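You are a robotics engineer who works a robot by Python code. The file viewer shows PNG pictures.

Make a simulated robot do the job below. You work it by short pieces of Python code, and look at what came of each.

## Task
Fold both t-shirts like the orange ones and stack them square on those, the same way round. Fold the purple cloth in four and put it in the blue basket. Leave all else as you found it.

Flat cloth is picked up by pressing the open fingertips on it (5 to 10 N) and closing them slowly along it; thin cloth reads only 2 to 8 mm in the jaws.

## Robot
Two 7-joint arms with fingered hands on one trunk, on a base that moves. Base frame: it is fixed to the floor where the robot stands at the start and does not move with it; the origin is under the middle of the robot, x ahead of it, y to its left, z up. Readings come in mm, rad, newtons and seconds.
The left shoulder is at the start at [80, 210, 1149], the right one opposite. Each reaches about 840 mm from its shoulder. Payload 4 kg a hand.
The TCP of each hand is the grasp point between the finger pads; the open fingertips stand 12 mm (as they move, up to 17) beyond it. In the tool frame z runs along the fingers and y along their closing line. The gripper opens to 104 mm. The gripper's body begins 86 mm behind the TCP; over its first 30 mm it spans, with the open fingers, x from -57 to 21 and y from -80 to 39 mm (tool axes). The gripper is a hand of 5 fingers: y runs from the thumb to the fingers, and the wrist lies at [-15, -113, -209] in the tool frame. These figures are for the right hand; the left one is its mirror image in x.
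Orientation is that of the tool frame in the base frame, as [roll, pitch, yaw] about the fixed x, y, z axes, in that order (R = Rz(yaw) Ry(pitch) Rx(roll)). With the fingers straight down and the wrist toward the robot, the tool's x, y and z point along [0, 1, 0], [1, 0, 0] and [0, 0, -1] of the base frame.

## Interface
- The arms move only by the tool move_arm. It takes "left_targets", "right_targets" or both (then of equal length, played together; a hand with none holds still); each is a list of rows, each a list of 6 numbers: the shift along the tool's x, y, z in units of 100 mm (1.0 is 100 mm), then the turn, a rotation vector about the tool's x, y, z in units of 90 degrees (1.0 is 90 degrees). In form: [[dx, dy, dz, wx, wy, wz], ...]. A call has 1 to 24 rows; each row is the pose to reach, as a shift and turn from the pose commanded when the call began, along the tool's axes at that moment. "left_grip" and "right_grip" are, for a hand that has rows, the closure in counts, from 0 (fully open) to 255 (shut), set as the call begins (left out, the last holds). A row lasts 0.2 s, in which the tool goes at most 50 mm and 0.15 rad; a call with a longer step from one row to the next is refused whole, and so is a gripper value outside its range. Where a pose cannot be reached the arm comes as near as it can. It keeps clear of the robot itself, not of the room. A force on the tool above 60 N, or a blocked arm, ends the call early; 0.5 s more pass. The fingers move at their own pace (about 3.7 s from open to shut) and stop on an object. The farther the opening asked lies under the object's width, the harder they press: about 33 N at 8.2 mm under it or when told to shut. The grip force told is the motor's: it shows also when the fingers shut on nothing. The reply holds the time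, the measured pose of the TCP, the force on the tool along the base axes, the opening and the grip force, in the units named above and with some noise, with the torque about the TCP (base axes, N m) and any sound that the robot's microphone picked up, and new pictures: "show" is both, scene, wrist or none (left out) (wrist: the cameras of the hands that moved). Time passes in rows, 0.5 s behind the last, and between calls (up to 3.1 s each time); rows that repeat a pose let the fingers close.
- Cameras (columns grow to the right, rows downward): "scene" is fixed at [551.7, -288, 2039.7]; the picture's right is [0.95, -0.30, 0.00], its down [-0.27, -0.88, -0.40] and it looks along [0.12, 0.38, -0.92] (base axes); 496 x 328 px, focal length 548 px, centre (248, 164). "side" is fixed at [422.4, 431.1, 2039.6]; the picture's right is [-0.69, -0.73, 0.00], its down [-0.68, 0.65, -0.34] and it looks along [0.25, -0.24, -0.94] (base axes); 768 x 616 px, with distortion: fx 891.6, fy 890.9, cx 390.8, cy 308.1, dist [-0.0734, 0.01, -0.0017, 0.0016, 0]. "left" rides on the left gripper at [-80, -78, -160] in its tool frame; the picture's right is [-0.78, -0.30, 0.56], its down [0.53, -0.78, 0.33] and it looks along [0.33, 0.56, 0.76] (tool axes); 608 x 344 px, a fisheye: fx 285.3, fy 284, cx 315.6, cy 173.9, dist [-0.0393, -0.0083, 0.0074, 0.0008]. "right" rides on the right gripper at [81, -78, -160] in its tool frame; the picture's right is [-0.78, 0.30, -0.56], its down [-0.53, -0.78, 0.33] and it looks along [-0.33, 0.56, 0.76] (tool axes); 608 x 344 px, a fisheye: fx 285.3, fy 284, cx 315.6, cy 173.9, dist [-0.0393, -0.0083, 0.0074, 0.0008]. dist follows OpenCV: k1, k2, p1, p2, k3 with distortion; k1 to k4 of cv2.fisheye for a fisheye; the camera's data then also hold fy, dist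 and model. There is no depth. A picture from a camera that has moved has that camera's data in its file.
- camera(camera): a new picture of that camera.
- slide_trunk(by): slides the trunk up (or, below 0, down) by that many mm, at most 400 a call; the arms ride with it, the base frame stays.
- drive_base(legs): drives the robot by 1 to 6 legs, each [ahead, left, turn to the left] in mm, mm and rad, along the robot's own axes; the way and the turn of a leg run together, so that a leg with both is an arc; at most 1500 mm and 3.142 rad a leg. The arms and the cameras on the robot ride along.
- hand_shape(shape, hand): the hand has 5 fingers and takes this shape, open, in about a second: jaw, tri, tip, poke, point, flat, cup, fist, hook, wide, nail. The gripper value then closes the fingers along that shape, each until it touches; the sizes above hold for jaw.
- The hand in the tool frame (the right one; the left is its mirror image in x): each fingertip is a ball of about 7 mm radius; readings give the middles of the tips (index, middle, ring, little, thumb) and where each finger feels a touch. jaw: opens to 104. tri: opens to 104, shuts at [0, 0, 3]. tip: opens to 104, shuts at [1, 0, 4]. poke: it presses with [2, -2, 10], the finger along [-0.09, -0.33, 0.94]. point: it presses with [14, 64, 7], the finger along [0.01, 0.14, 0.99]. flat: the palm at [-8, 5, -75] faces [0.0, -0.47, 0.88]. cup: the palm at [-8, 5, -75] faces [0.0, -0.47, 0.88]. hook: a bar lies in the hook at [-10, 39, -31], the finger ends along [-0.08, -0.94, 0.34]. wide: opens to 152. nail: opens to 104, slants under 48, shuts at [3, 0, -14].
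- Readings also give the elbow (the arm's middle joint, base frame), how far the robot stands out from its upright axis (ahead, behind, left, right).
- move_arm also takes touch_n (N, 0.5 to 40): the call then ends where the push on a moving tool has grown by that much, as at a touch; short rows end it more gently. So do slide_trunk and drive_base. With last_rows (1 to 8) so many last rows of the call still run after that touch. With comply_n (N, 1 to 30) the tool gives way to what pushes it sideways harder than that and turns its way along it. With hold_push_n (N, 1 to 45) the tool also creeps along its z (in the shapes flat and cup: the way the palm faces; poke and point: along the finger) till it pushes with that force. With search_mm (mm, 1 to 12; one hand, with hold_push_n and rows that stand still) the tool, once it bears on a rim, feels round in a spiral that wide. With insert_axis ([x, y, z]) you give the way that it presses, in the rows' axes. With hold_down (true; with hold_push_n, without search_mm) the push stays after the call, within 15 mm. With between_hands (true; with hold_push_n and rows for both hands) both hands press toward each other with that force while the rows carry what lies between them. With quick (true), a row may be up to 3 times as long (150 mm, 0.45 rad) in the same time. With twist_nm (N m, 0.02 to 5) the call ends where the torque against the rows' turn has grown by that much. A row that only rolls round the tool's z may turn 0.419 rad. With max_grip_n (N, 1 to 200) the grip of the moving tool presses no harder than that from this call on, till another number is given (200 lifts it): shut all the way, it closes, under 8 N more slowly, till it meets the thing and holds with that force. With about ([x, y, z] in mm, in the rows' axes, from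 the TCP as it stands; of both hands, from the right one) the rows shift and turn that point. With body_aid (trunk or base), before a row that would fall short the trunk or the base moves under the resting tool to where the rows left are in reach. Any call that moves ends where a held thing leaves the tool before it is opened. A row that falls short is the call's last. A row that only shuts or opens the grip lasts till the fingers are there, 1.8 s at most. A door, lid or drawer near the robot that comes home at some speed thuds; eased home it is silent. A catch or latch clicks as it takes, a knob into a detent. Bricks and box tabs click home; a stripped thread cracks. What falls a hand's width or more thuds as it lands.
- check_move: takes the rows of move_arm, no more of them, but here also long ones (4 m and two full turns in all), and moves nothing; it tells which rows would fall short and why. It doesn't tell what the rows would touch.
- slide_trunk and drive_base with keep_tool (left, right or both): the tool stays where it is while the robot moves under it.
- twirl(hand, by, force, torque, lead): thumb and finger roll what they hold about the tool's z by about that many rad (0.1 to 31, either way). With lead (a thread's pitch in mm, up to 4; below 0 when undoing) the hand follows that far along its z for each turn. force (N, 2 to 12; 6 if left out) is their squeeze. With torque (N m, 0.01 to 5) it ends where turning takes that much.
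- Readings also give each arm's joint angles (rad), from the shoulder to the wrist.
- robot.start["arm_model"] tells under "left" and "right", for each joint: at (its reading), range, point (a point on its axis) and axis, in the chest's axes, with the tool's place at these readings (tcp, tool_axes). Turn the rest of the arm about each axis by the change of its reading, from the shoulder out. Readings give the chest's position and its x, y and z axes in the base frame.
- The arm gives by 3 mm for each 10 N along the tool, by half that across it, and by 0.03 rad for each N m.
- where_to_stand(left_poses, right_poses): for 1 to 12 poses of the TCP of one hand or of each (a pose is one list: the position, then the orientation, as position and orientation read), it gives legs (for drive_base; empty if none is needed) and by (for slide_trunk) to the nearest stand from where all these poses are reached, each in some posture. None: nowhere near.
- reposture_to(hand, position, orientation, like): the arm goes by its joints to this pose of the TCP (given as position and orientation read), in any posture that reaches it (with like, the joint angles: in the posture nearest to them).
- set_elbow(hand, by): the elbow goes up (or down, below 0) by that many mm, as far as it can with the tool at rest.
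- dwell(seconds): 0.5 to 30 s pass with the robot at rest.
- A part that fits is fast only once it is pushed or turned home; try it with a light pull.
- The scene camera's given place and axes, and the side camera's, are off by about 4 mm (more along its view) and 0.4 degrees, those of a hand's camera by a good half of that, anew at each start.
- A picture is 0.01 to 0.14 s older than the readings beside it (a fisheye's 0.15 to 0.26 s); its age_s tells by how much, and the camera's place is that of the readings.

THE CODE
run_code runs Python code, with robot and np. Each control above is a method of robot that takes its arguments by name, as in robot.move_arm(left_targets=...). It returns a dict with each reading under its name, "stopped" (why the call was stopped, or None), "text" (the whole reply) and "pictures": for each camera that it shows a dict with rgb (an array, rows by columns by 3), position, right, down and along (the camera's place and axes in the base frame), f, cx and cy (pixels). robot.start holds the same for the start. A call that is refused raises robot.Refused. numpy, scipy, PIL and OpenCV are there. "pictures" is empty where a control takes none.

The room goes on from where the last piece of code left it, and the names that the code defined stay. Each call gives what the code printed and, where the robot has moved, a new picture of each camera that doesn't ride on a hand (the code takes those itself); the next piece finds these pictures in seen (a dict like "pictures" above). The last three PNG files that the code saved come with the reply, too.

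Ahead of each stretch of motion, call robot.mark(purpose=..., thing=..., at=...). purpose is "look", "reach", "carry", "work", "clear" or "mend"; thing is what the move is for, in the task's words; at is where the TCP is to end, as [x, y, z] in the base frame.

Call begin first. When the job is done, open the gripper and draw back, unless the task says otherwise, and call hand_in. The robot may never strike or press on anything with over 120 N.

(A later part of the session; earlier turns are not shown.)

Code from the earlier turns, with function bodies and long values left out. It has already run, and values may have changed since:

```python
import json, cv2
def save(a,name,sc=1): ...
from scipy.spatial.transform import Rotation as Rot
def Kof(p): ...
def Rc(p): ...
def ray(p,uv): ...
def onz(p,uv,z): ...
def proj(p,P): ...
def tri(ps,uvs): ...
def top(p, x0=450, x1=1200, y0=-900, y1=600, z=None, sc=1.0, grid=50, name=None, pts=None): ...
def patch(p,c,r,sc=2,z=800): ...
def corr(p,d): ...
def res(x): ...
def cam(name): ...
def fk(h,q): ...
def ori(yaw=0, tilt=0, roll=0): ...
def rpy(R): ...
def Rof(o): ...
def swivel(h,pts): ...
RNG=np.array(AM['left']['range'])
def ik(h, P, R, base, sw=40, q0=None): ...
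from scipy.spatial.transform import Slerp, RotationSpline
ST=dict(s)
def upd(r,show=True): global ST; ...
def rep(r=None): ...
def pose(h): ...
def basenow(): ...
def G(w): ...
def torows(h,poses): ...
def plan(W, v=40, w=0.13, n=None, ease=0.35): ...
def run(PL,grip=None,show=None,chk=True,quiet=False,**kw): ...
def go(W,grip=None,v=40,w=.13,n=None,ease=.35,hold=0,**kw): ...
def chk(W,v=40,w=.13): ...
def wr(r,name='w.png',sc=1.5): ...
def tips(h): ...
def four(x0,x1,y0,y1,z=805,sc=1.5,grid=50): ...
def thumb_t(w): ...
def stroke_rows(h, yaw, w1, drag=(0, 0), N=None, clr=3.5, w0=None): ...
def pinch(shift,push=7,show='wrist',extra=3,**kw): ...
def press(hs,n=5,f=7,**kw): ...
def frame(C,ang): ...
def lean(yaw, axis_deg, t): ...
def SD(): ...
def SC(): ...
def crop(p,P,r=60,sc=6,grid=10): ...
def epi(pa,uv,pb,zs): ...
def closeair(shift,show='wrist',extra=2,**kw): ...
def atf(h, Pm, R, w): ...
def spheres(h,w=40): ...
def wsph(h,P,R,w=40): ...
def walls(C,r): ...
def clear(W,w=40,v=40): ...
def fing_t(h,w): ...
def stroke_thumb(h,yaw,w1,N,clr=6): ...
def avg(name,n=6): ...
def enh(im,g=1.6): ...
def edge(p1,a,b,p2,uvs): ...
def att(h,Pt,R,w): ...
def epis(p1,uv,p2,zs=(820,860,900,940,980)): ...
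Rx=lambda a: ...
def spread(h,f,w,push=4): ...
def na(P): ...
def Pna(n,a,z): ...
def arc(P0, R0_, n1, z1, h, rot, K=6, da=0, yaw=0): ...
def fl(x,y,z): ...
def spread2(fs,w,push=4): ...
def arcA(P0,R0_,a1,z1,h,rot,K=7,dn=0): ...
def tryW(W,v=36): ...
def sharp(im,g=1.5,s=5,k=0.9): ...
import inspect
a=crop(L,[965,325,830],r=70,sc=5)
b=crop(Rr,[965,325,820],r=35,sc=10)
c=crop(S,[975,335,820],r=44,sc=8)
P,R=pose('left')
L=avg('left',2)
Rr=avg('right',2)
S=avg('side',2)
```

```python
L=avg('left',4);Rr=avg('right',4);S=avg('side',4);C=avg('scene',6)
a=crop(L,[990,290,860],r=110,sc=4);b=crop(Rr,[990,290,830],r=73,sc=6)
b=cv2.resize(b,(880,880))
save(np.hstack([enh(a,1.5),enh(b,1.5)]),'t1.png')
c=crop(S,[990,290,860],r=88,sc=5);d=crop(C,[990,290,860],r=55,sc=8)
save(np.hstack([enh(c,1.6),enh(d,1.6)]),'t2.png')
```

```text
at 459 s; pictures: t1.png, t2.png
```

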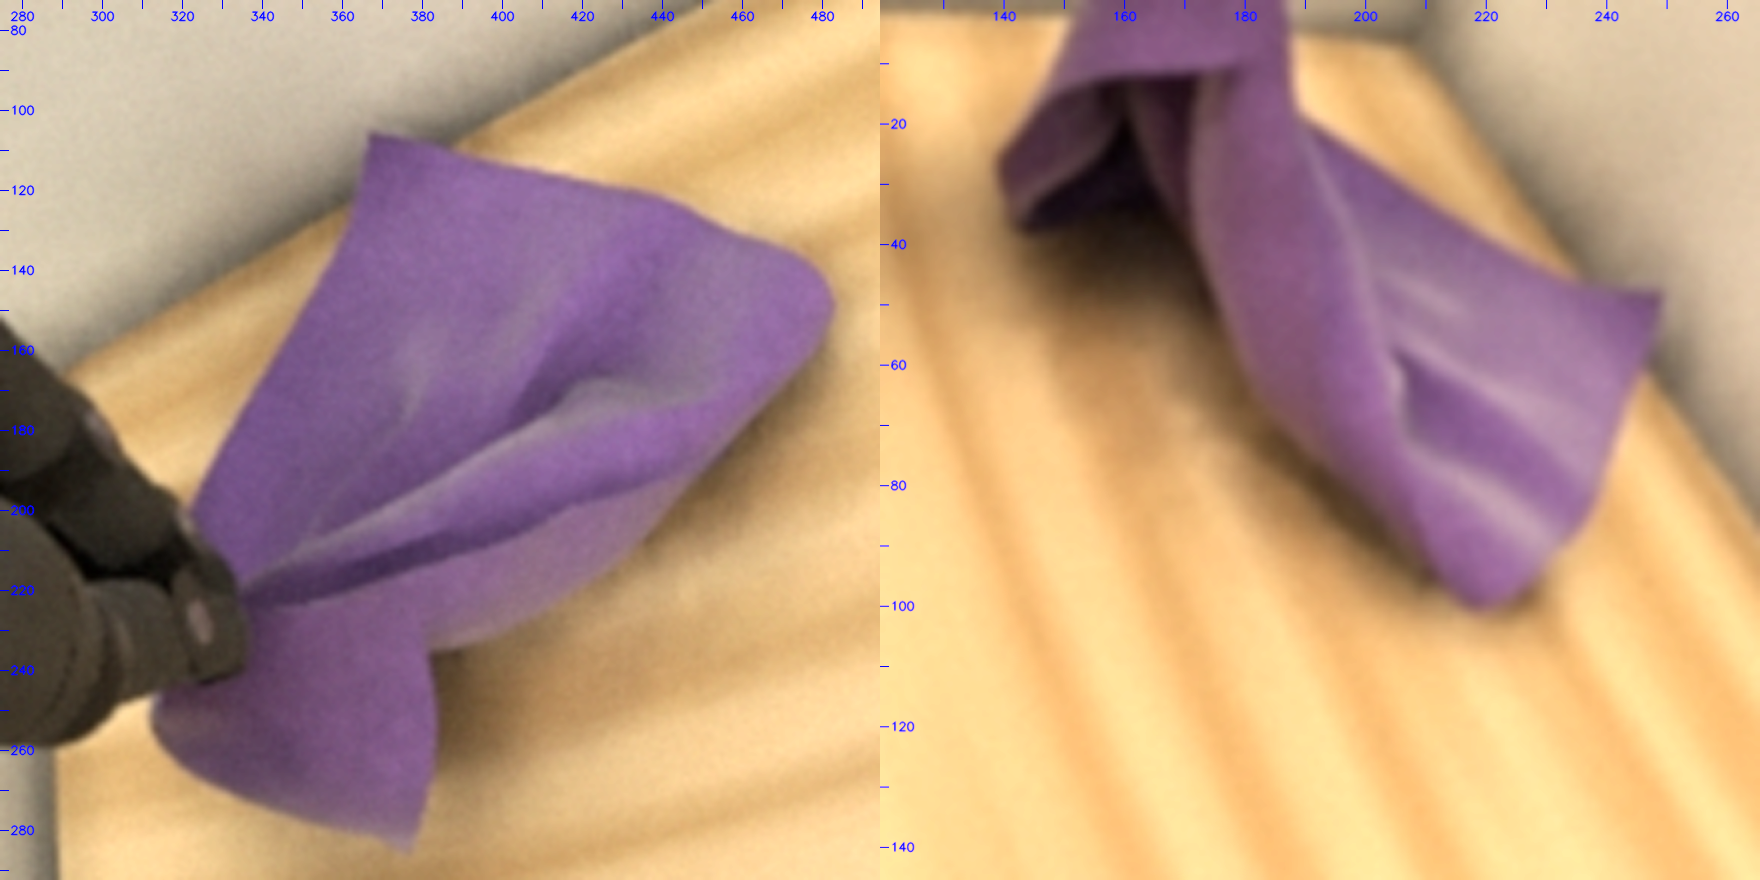

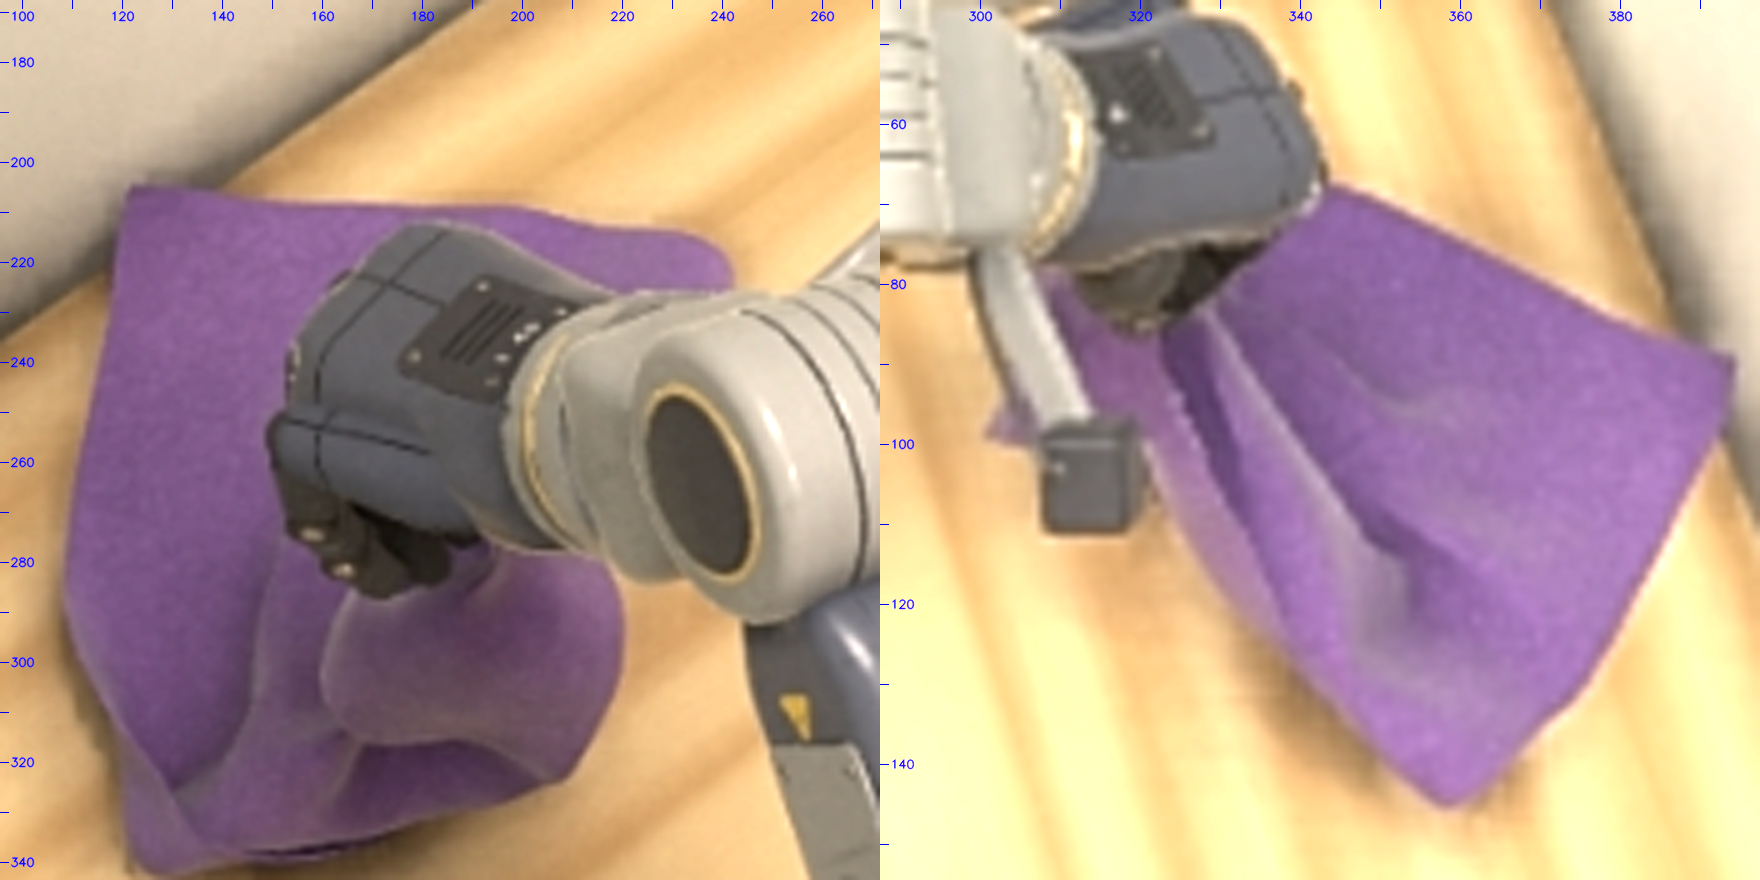

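```python
def T4(**k):
    ps={'L':L,'R':Rr,'S':S,'C':C}
    X,e=tri([ps[a] for a in k],list(k.values()));print(k,X.round(0),np.round(e,1),'dist to grip',np.linalg.norm(X-pose('left')[0]).round(0));return X
Dd=T4(L=(377,285),R=(139,27),S=(208,324),C=(301,99))
Dd=T4(L=(377,285),R=(139,27))
Dd=T4(L=(377,285),R=(143,38))
Dd=T4(L=(377,285),C=(301,99))
Dd=T4(L=(377,285),S=(208,324))
A_=T4(L=(367,106),R=(249,48),S=(122,205),C=(394,89))
C_=T4(L=(482,147),R=(220,101),S=(241,220),C=(359,145))
print(np.linalg.norm(A_-C_))
print(onz(S,[125,341],810),onz(S,[108,285],815))
```

```text
{'L': (377, 285), 'R': (139, 27), 'S': (208, 324), 'C': (301, 99)} [893. 330. 849.] [0.7 0.6 1.2 0.9] dist to grip 119.0
{'L': (377, 285), 'R': (139, 27)} [893. 329. 851.] [0.4 0.4] dist to grip 118.0
{'L': (377, 285), 'R': (143, 38)} [903. 337. 827.] [7.8 7.8] dist to grip 140.0
{'L': (377, 285), 'C': (301, 99)} [893. 329. 851.] [0.5 0.5] dist to grip 117.0
{'L': (377, 285), 'S': (208, 324)} [893. 330. 847.] [0.5 0.5] dist to grip 121.0
{'L': (367, 106), 'R': (249, 48), 'S': (122, 205), 'C': (394, 89)} [1142.  301.  822.] [1.3 0.9 0.2 0.8] dist to grip 258.0
{'L': (482, 147), 'R': (220, 101), 'S': (241, 220), 'C': (359, 145)} [1001.  184.  807.] [1.6 2.4 1.7 1.4] dist to grip 207.0
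183.48895353112516
[[970.981 432.147 810.   ]] [[1055.439  396.767  815.   ]]
at 459 s; pictures: none, as the robot has not moved
```

```python
b=basenow();print(b)
qL=np.array(ST['left_joint angles']);qR=np.array(ST['right_joint angles'])
for P,R in [([880,190,1130],ori(-5,25,0)),([900,190,1130],ori(-10,20,0)),([900,190,1130],ori(-10,32,0)),([900,170,1140],ori(-20,30,0))]:
    for sw in (20,40,60):
        q,e,el,s=ik('left',P,R,b,sw,qL);print(P,sw,q.round(2),round(e,1),el.round(0))
    chk({'left':[(np.array(P,float),R)]})
print(RNG)
```

```text
(281.4, 39.9, 0.001, 1177.9)
[880, 190, 1130] 20 [ 0.24  1.   -0.4   1.78  0.24 -1.62  0.27] 0.0 [ 594.  314. 1002.]
[880, 190, 1130] 40 [ 0.5   1.15 -0.74  1.78  0.47 -1.52  0.52] 0.0 [ 588.  389. 1044.]
[880, 190, 1130] 60 [ 0.68  1.36 -1.02  1.78  0.66 -1.38  0.75] 0.0 [ 575.  445. 1107.]
6 every row is in reach
left fingertips at the last pose, as now bent (base frame): [[885.0, 187.0, 1128.0], [885.0, 201.0, 1125.0], [883.0, 217.0, 1129.0], [880.0, 231.0, 1141.0], [877.0, 189.0, 1124.0]]
[900, 190, 1130] 20 [ 0.25  1.09 -0.38  1.62  0.38 -1.62  0.18] 0.0 [ 607.  319. 1025.]
[900, 190, 1130] 40 [ 0.48  1.23 -0.71  1.62  0.62 -1.5   0.4 ] 0.0 [ 598.  389. 1063.]
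[900, 190, 1130] 60 [ 0.65  1.42 -1.    1.62  0.83 -1.33  0.59] 0.0 [ 583.  441. 1122.]
6 every row is in reach
left fingertips at the last pose, as now bent (base frame): [[905.0, 186.0, 1127.0], [906.0, 200.0, 1125.0], [905.0, 217.0, 1129.0], [905.0, 231.0, 1142.0], [897.0, 190.0, 1124.0]]
[900, 190, 1130] 20 [ 0.31  0.94 -0.43  1.78  0.33 -1.4   0.2 ] 0.0 [576. 328. 987.]
[900, 190, 1130] 40 [ 0.57  1.09 -0.79  1.78  0.49 -1.29  0.45] 0.0 [ 570.  402. 1028.]
[900, 190, 1130] 60 [ 0.75  1.31 -1.07  1.78  0.63 -1.15  0.69] 0.0 [ 558.  457. 1093.]
6 every row is in reach
left fingertips at the last pose, as now bent (base frame): [[905.0, 186.0, 1128.0], [907.0, 200.0, 1125.0], [905.0, 217.0, 1129.0], [903.0, 231.0, 1141.0], [898.0, 189.0, 1123.0]]
[900, 170, 1140] 20 [ 0.32  1.01 -0.4   1.7   0.54 -1.41  0.07] 0.0 [ 588.  333. 1004.]
[900, 170, 1140] 40 [ 0.57  1.15 -0.75  1.7   0.72 -1.25  0.29] 0.0 [ 577.  405. 1044.]
[900, 170, 1140] 60 [ 0.74  1.36 -1.04  1.7   0.87 -1.06  0.49] 0.0 [ 562.  458. 1105.]
6 every row is in reach
left fingertips at the last pose, as now bent (base frame): [[904.0, 165.0, 1138.0], [909.0, 179.0, 1135.0], [910.0, 195.0, 1139.0], [910.0, 210.0, 1151.0], [898.0, 170.0, 1133.0]]
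[[-1.867  1.867]
 [-1.152  2.164]
 [-2.566  2.566]
 [ 0.035  2.566]
 [-2.862  2.862]
 [-2.007  2.007]
 [-3.002  3.002]]
at 459 s; pictures: scene, side
```

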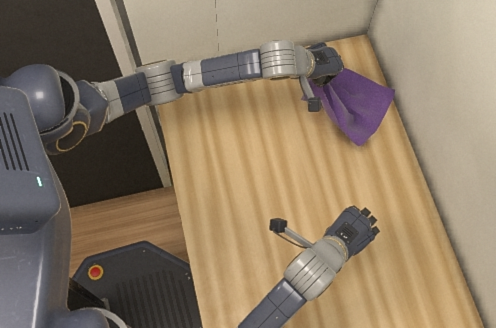

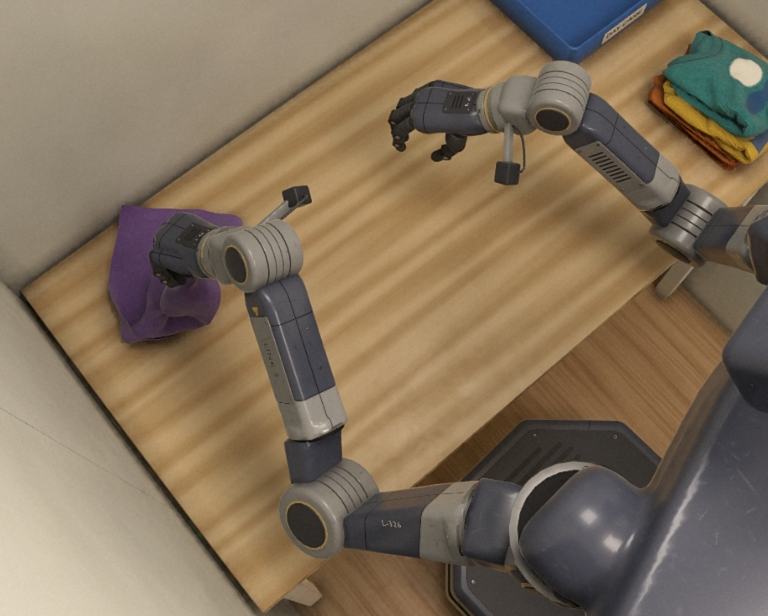

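```python
def simcam(h,P,R):
    p=dict(cam(h)) if h not in _sc else dict(_sc[h][0])
    if h not in _sc: _sc[h]=(dict(p),pose(h))
    p0,(P0_,R0_)=_sc[h];M=R@R0_.T
    p['position']=np.array(P,float)+M@(np.array(p0['position'])-P0_)
    for k in('right','down','along'):p[k]=M@np.array(p0[k])
    return p
_sc={}
for P,R in [([830,-50,990],ori(-5,10,35)),([840,-20,990],ori(-10,5,50)),([850,-10,980],ori(-20,0,50))]:
    p=simcam('right',P,R);print(P,p['position'].round(0),proj(p,[[900,170,1160],[880,170,1040],[900,100,950],[900,170,880]]).round(0).tolist())
    W={'left':[(np.array([905,235,1075.]),ori(5,17,4)),(np.array([900,170,1160.]),ori(0,28,0))],'right':[((np.array(P)+pose('right')[0])/2,Slerp([0,1],Rot.from_matrix([pose('right')[1],R]))(.5).as_matrix()),(np.array(P,float),R)]}
    tryW(W);clear(W)
    print(ik('right',P,R,b,40,qR))
```

```text
[830, -50, 990] [ 720.  -66. 1151.] [[100.0, -20.0], [109.0, 98.0], [189.0, 162.0], [160.0, 191.0]]
7 every row is in reach
hand-hand [191, 179, 167, 158, 152, 149, 147] walls b/l/r [180. 183. 427.]
(array([ 0.804,  0.799, -1.094,  1.873,  0.683, -1.133,  0.897]), 4.177190153692383e-13, array([ 491.642, -333.72 ,  962.108]), np.float64(39.99999999999951))
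[840, -20, 990] [ 736.  -73. 1147.] [[80.0, 44.0], [124.0, 153.0], [221.0, 196.0], [202.0, 229.0]]
9 every row is in reach
hand-hand [190, 182, 170, 161, 155, 153, 152, 152, 153] walls b/l/r [179. 181. 432.]
(array([ 0.813,  0.758, -1.148,  1.814,  0.739, -0.946,  1.073]), 0.005762371166562392, array([ 484.205, -329.215,  954.467]), np.float64(39.97980015867641))
[850, -10, 980] [ 752.  -49. 1145.] [[33.0, 70.0], [99.0, 183.0], [210.0, 210.0], [193.0, 246.0]]
10 every row is in reach
hand-hand [189, 178, 165, 153, 144, 138, 135, 134, 134, 135] walls b/l/r [179. 180. 456.]
(array([ 0.708,  0.758, -1.15 ,  1.818,  0.497, -1.045,  1.397]), 4.196312233225132e-13, array([ 499.943, -315.293,  954.445]), np.float64(40.0))
at 459 s; pictures: scene, side
```

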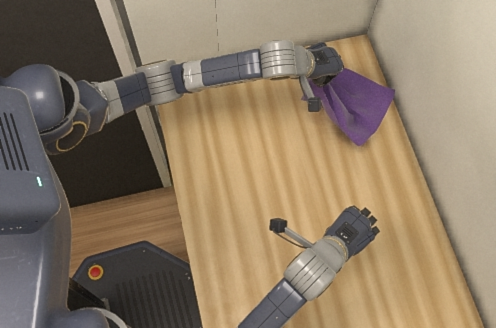

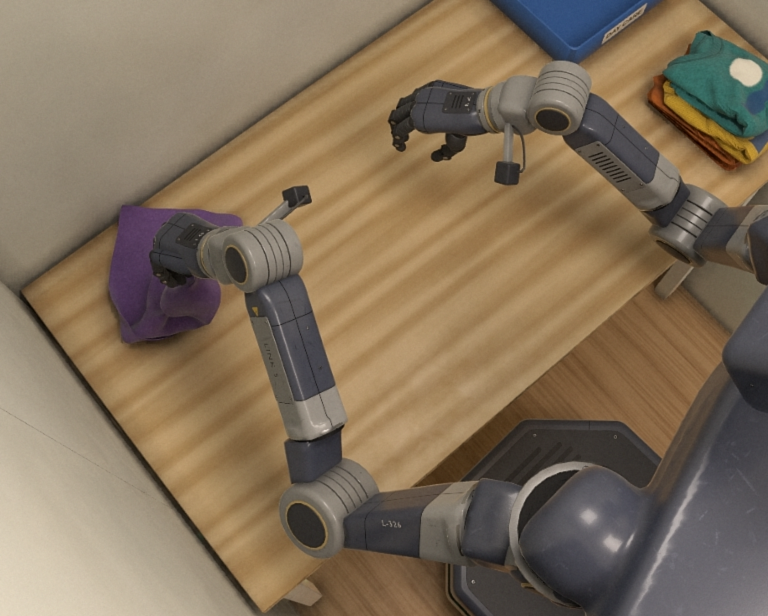

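```python
robot.mark(purpose='carry',thing='purple cloth',at=[900,170,1160])
P=np.array([835,-30,990.]);R=ori(-8,5,46)
W={'left':[(np.array([905,235,1075.]),ori(5,17,4)),(np.array([900,170,1160.]),ori(0,28,0))],'right':[((P+pose('right')[0])/2,Slerp([0,1],Rot.from_matrix([pose('right')[1],R]))(.5).as_matrix()),(P,R)]}
r=go(W,grip={'right':44},v=24,ease=.7)
def look4(Pc,rl=110,rr=110,rs=88,rc=55,g=1.5):
    global L,Rr,S,C
    L=avg('left',3);Rr=avg('right',3);S=avg('side',3);C=avg('scene',5)
    f=lambda p,r:cv2.resize(enh(crop(p,Pc,r=r,sc=max(2,int(round(420/r)))),g),(840,840))
    save(np.hstack([f(L,rl),f(Rr,rr)]),'t1.png');save(np.hstack([f(S,rs),f(C,rc)]),'t2.png')
look4([900,170,1010],140,140,105,70)
print(ST['left_fingertips'])
```

```text
t 462.3 stopped None base [281.4, 39.9, 0.001] chest [285.0, 38.5, 1177.8]
  l [900.0, 168.7, 1159.2] F [-0.9, 1.7, -0.4] w 0.0 g 15.8 el [616.0, 353.0, 1057.0] q [0.34, 1.21, -0.69, 1.72, 0.3, -1.59, 0.59]
  r [834.8, -30.4, 990.2] F [-2.2, 0.7, -0.1] w 41.4 g 0.1 el [476.0, -213.0, 903.0] q [0.29, 0.48, -0.36, 1.85, 0.59, -1.3, 0.66]
   {"left joints allow a turn about the tool's z of": [2.793, -0.873], "right joints allow a turn about the tool's z of": [2.269, -3.316], 'stops so far': 1}
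[[-1.9, 4.0, 3.3], [12.1, 1.4, 5.8], [27.6, -0.6, 0.8], [41.8, 2.3, -12.1], [0.1, -5.1, 3.9]]
at 465 s; pictures: scene, side, t1.png, t2.png
```

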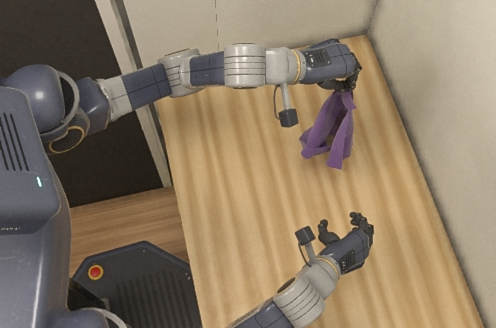

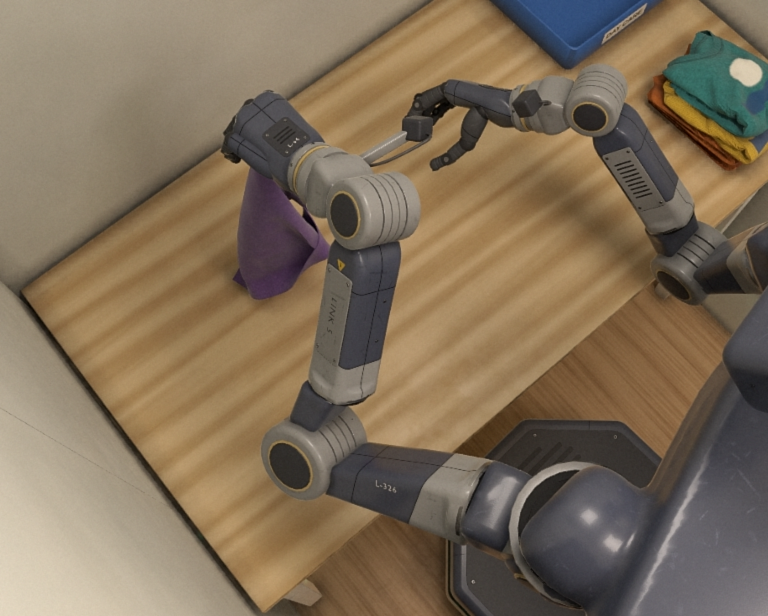

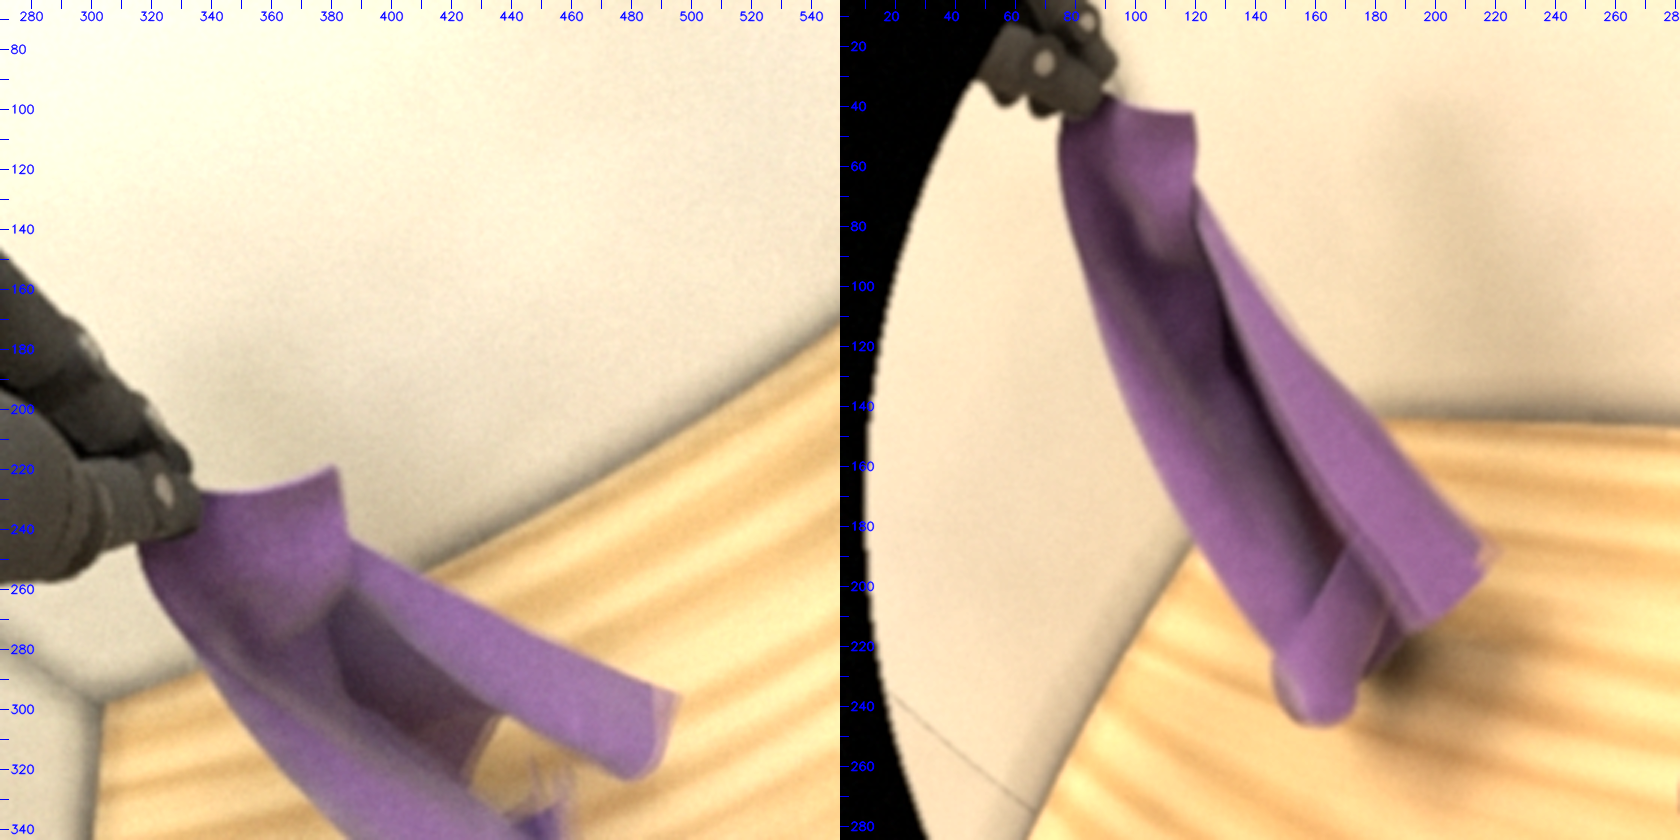

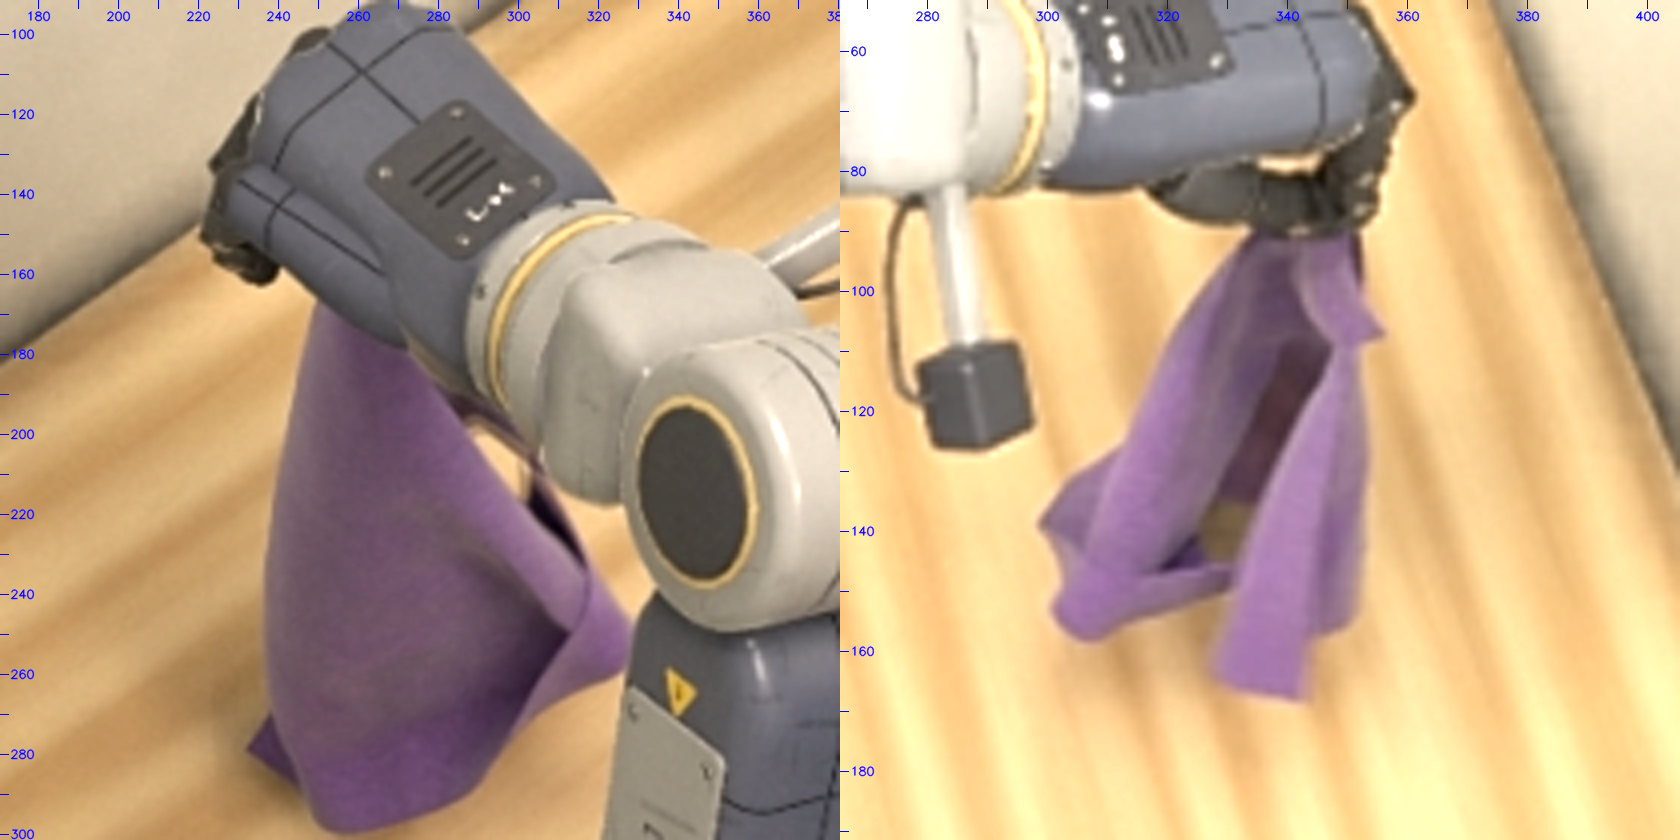

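```python
look4([890,170,1000],140,140,105,70)
save(enh(L['rgb'],1.3),'t3.png',2)
G_=T4(L=(381,218),R=(119,42),C=(356,107))
```

```text
{'L': (381, 218), 'R': (119, 42), 'C': (356, 107)} [ 910.  137. 1128.] [1.5 0.8 1.4] dist to grip 45.0
at 466 s; pictures: t1.png, t2.png, t3.png
```

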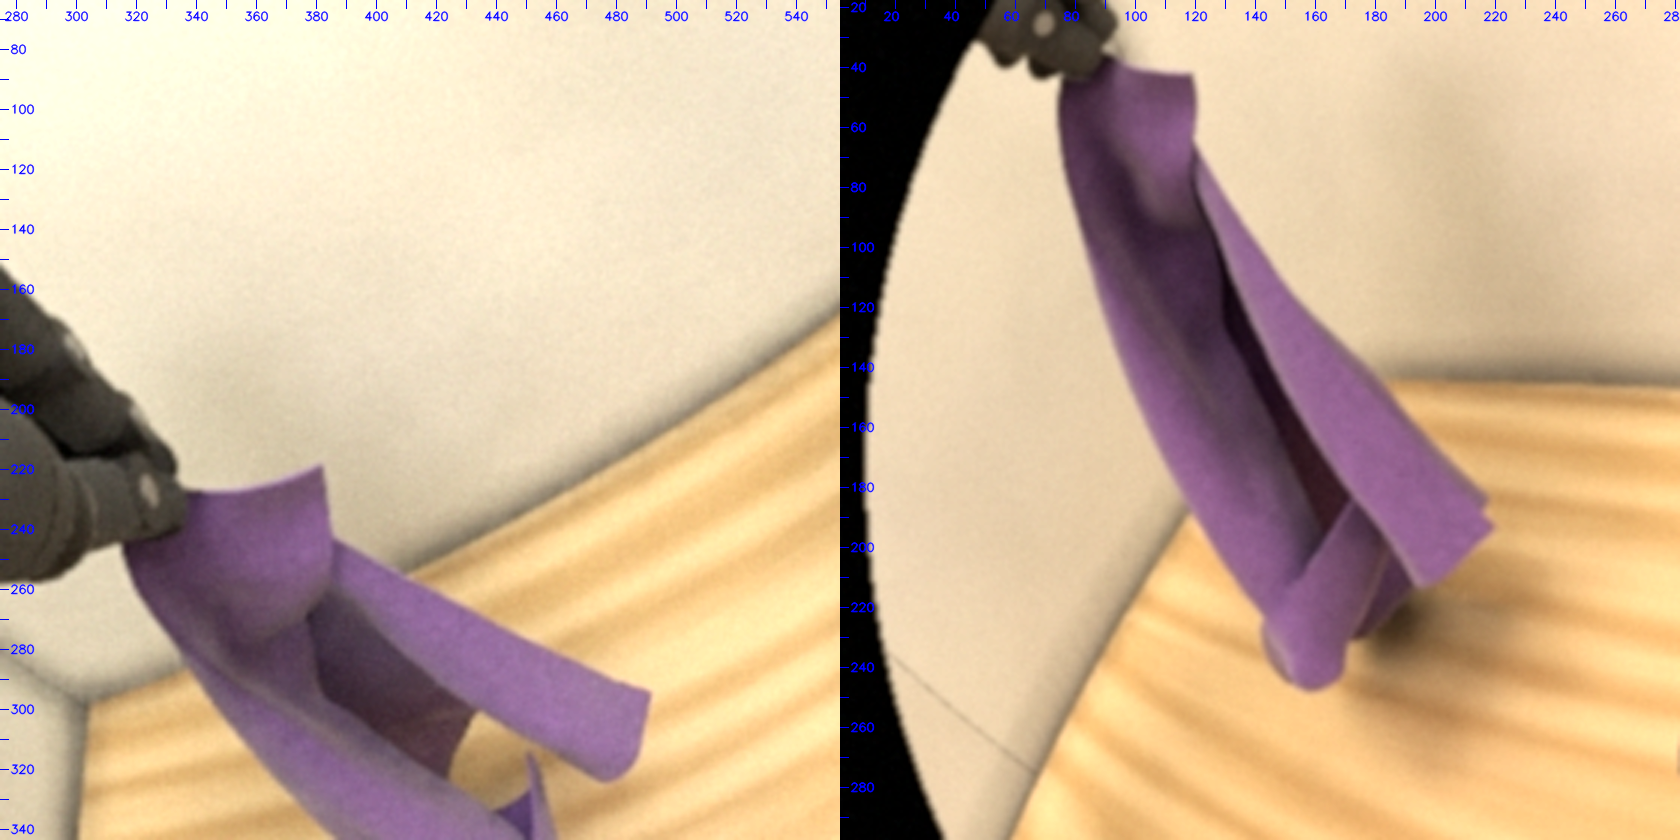

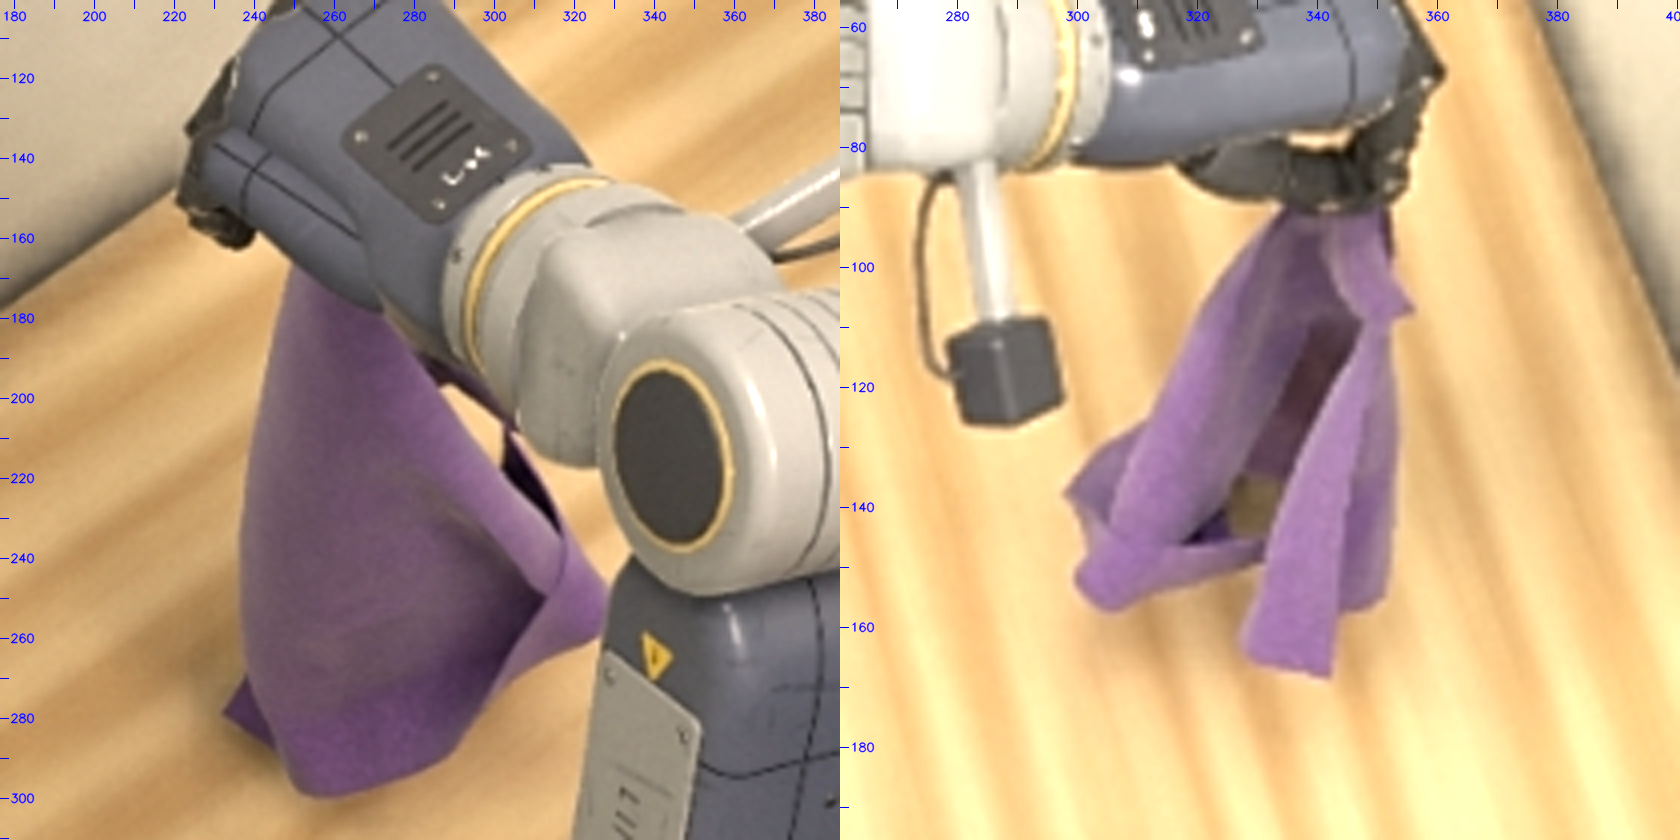

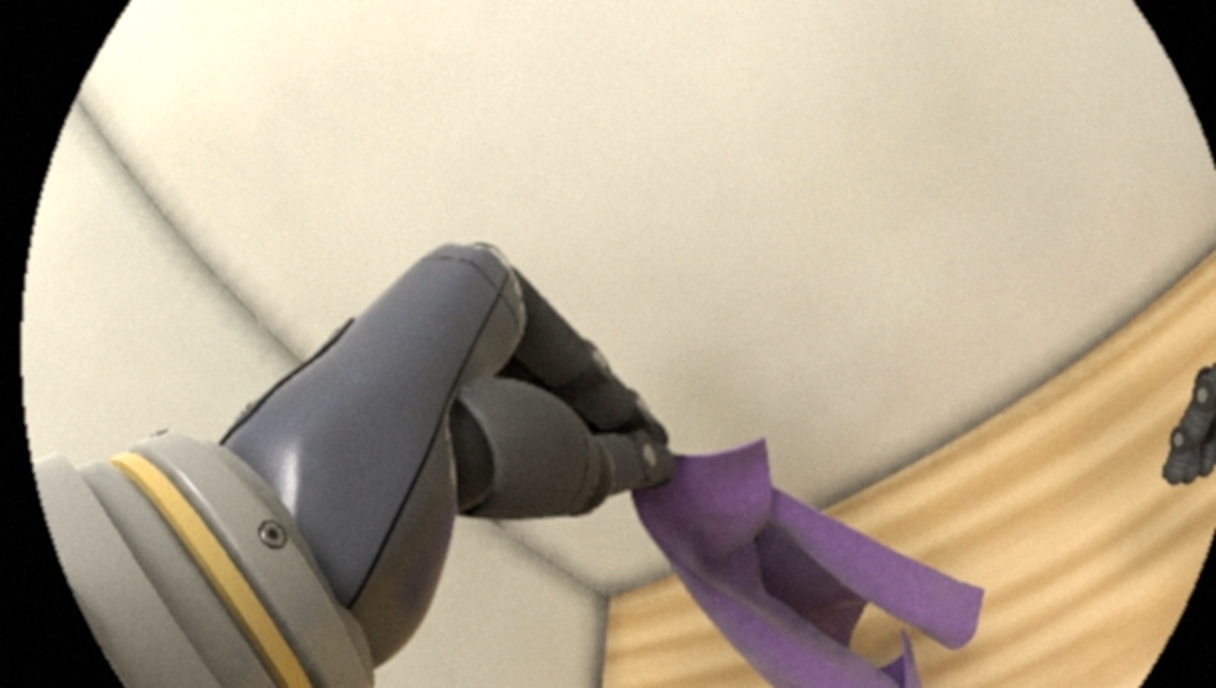

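```python
C1=T4(L=(491,294),R=(219,193),C=(342,168))
C2=T4(L=(478,323),R=(196,213),C=(329,165))
F1=T4(L=(451,315),R=(172,185),S=(305,207))
T4(L=(451,315),R=(172,185));T4(L=(451,315),S=(305,207))
T4(R=(217,184),C=(351,155))
T4(S=(330,255),C=(305,157),R=(158,247))
T4(S=(290,288),C=(298,138))
for z in (805,820,840,860,880):
    X=np.array(onz(S,[232,278],z)).ravel();print(X.round(0),proj(Rr,X).round(0),proj(L,X).round(0),proj(C,X).round(0))
a=enh(crop(Rr,[880,140,930],r=70,sc=6),1.6);b_=enh(crop(L,[880,140,930],r=70,sc=6),1.6);save(np.hstack([a,b_]),'t1.png')
C=avg('scene',10);a=enh(crop(C,[880,150,960],r=42,sc=10),1.6);b_=enh(crop(S,[860,170,930],r=70,sc=6),1.6);save(np.hstack([a,b_]),'t2.png')
```

```text
{'L': (491, 294), 'R': (219, 193), 'C': (342, 168)} [896.  92. 943.] [1.7 1.1 0.8] dist to grip 229.0
{'L': (478, 323), 'R': (196, 213), 'C': (329, 165)} [874. 116. 932.] [2.6 2.6 4.5] dist to grip 235.0
{'L': (451, 315), 'R': (172, 185), 'S': (305, 207)} [885. 140. 966.] [2.7 1.3 1.5] dist to grip 196.0
{'L': (451, 315), 'R': (172, 185)} [887. 141. 964.] [1.9 1.9] dist to grip 197.0
{'L': (451, 315), 'S': (305, 207)} [885. 140. 967.] [2.1 2.1] dist to grip 195.0
{'R': (217, 184), 'C': (351, 155)} [937. 129. 907.] [0.7 0.7] dist to grip 258.0
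{'S': (330, 255), 'C': (305, 157), 'R': (158, 247)} [826. 151. 926.] [3.1 6.5 4.1] dist to grip 245.0
{'S': (290, 288), 'C': (298, 138)} [842. 216. 881.] [0.9 0.9] dist to grip 288.0
[940. 254. 805.] [[184. 217.]] [[409. 344.]] [[327. 128.]]
[934. 256. 820.] [[177. 215.]] [[405. 345.]] [[325. 125.]]
[926. 259. 840.] [[168. 212.]] [[399. 347.]] [[322. 122.]]
[917. 262. 860.] [[159. 208.]] [[393. 350.]] [[320. 118.]]
[909. 265. 880.] [[150. 205.]] [[386. 352.]] [[317. 114.]]
at 466 s; pictures: t1.png, t2.png
```

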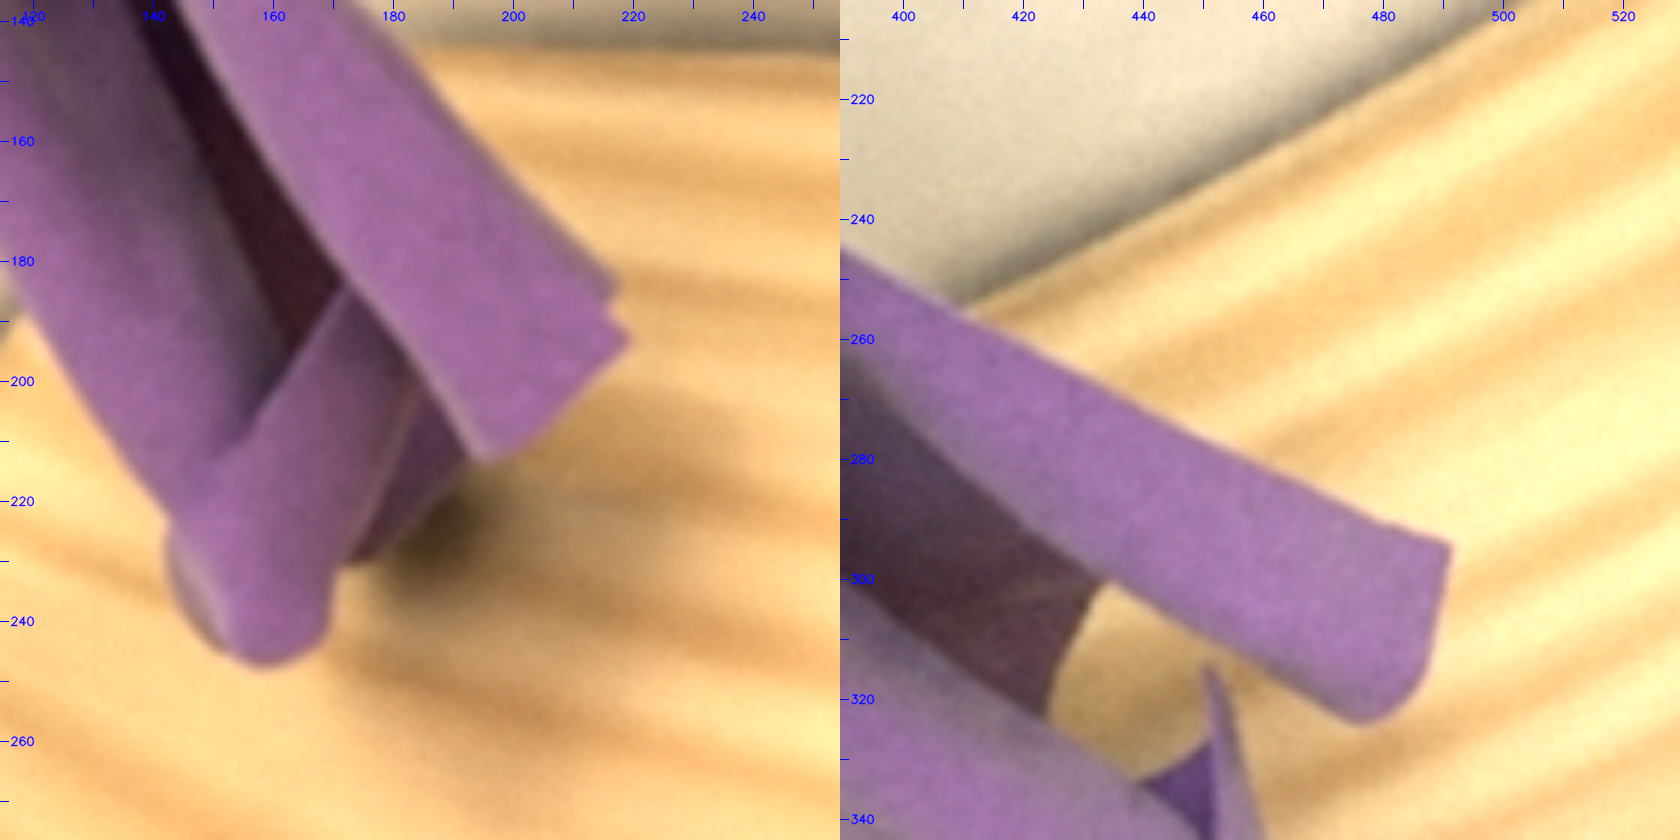

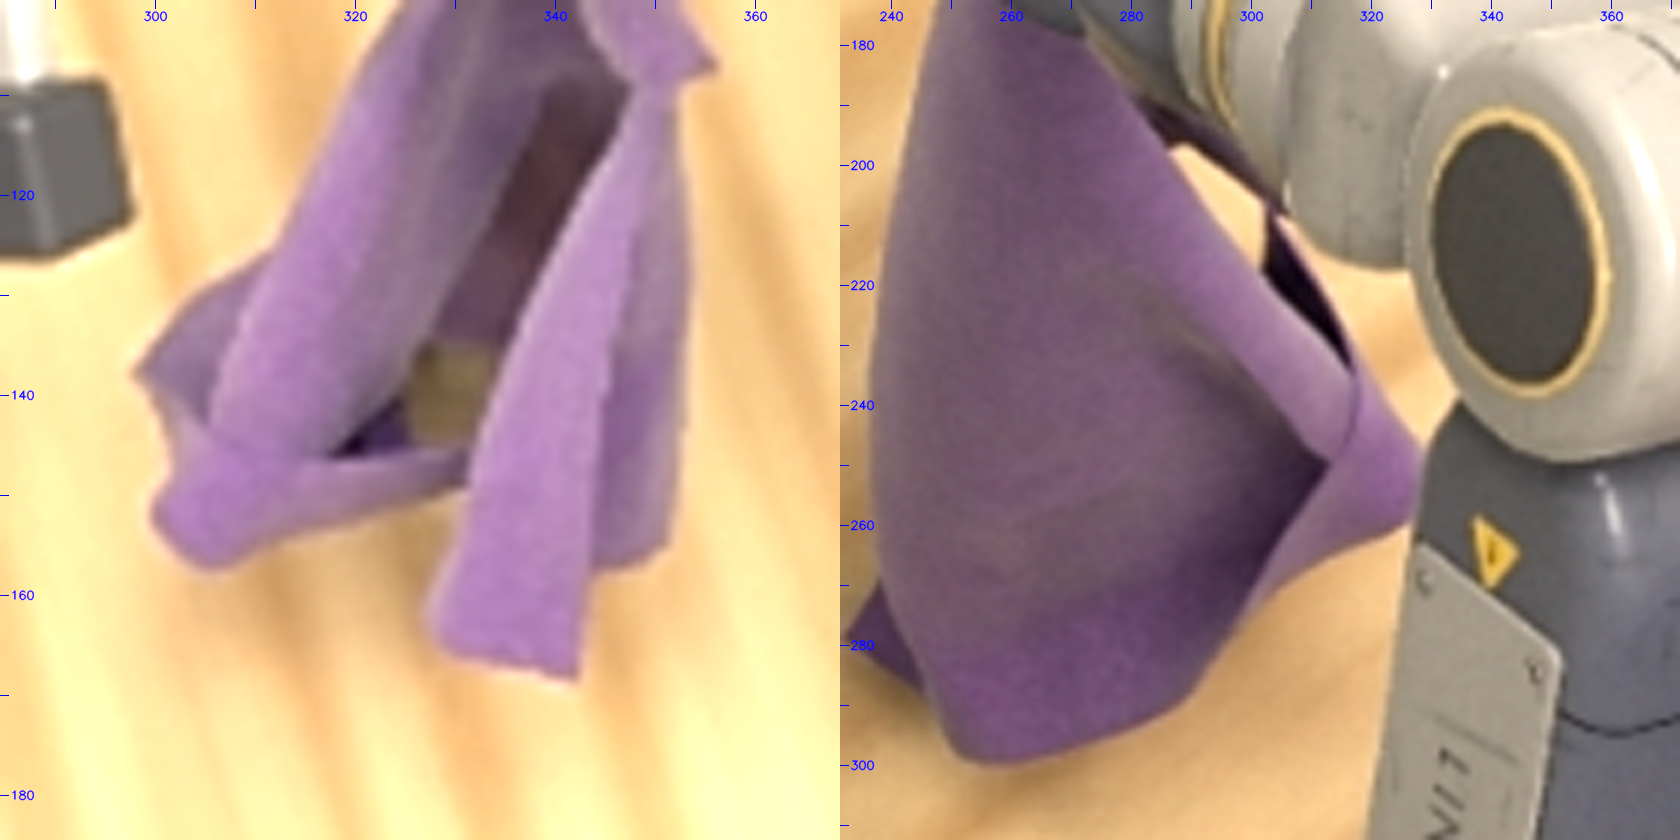

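```python
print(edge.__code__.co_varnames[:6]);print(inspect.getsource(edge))
qR=np.array(ST['right_joint angles']);b=basenow()
Rg=ori(10,-3,58);Pg=np.array([888,108,958.])
for R in (Rg,ori(20,-10,58)):
    print(ik('right',Pg,R,b,30,qR))
pre=Pg-Rg[:,2]*20+np.array([4,-45,0])
print(pre)
W={'right':[(pre,Rg),(Pg,Rg)]};chk(W);clear(W,36)
```

```text
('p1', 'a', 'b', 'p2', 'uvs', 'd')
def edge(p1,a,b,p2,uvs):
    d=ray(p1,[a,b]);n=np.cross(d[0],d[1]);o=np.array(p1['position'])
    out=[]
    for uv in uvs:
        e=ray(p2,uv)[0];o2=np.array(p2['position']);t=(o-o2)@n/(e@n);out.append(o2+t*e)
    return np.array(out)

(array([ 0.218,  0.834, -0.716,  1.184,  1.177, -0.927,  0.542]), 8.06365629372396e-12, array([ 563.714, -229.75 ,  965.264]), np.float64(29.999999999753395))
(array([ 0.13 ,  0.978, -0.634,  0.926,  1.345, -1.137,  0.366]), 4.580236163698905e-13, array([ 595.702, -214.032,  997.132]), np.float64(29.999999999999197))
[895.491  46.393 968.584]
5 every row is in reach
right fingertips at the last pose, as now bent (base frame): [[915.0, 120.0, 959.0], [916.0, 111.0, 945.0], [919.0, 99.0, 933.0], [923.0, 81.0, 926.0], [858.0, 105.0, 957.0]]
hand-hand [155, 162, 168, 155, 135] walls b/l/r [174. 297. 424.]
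at 466 s; pictures: scene, side
```

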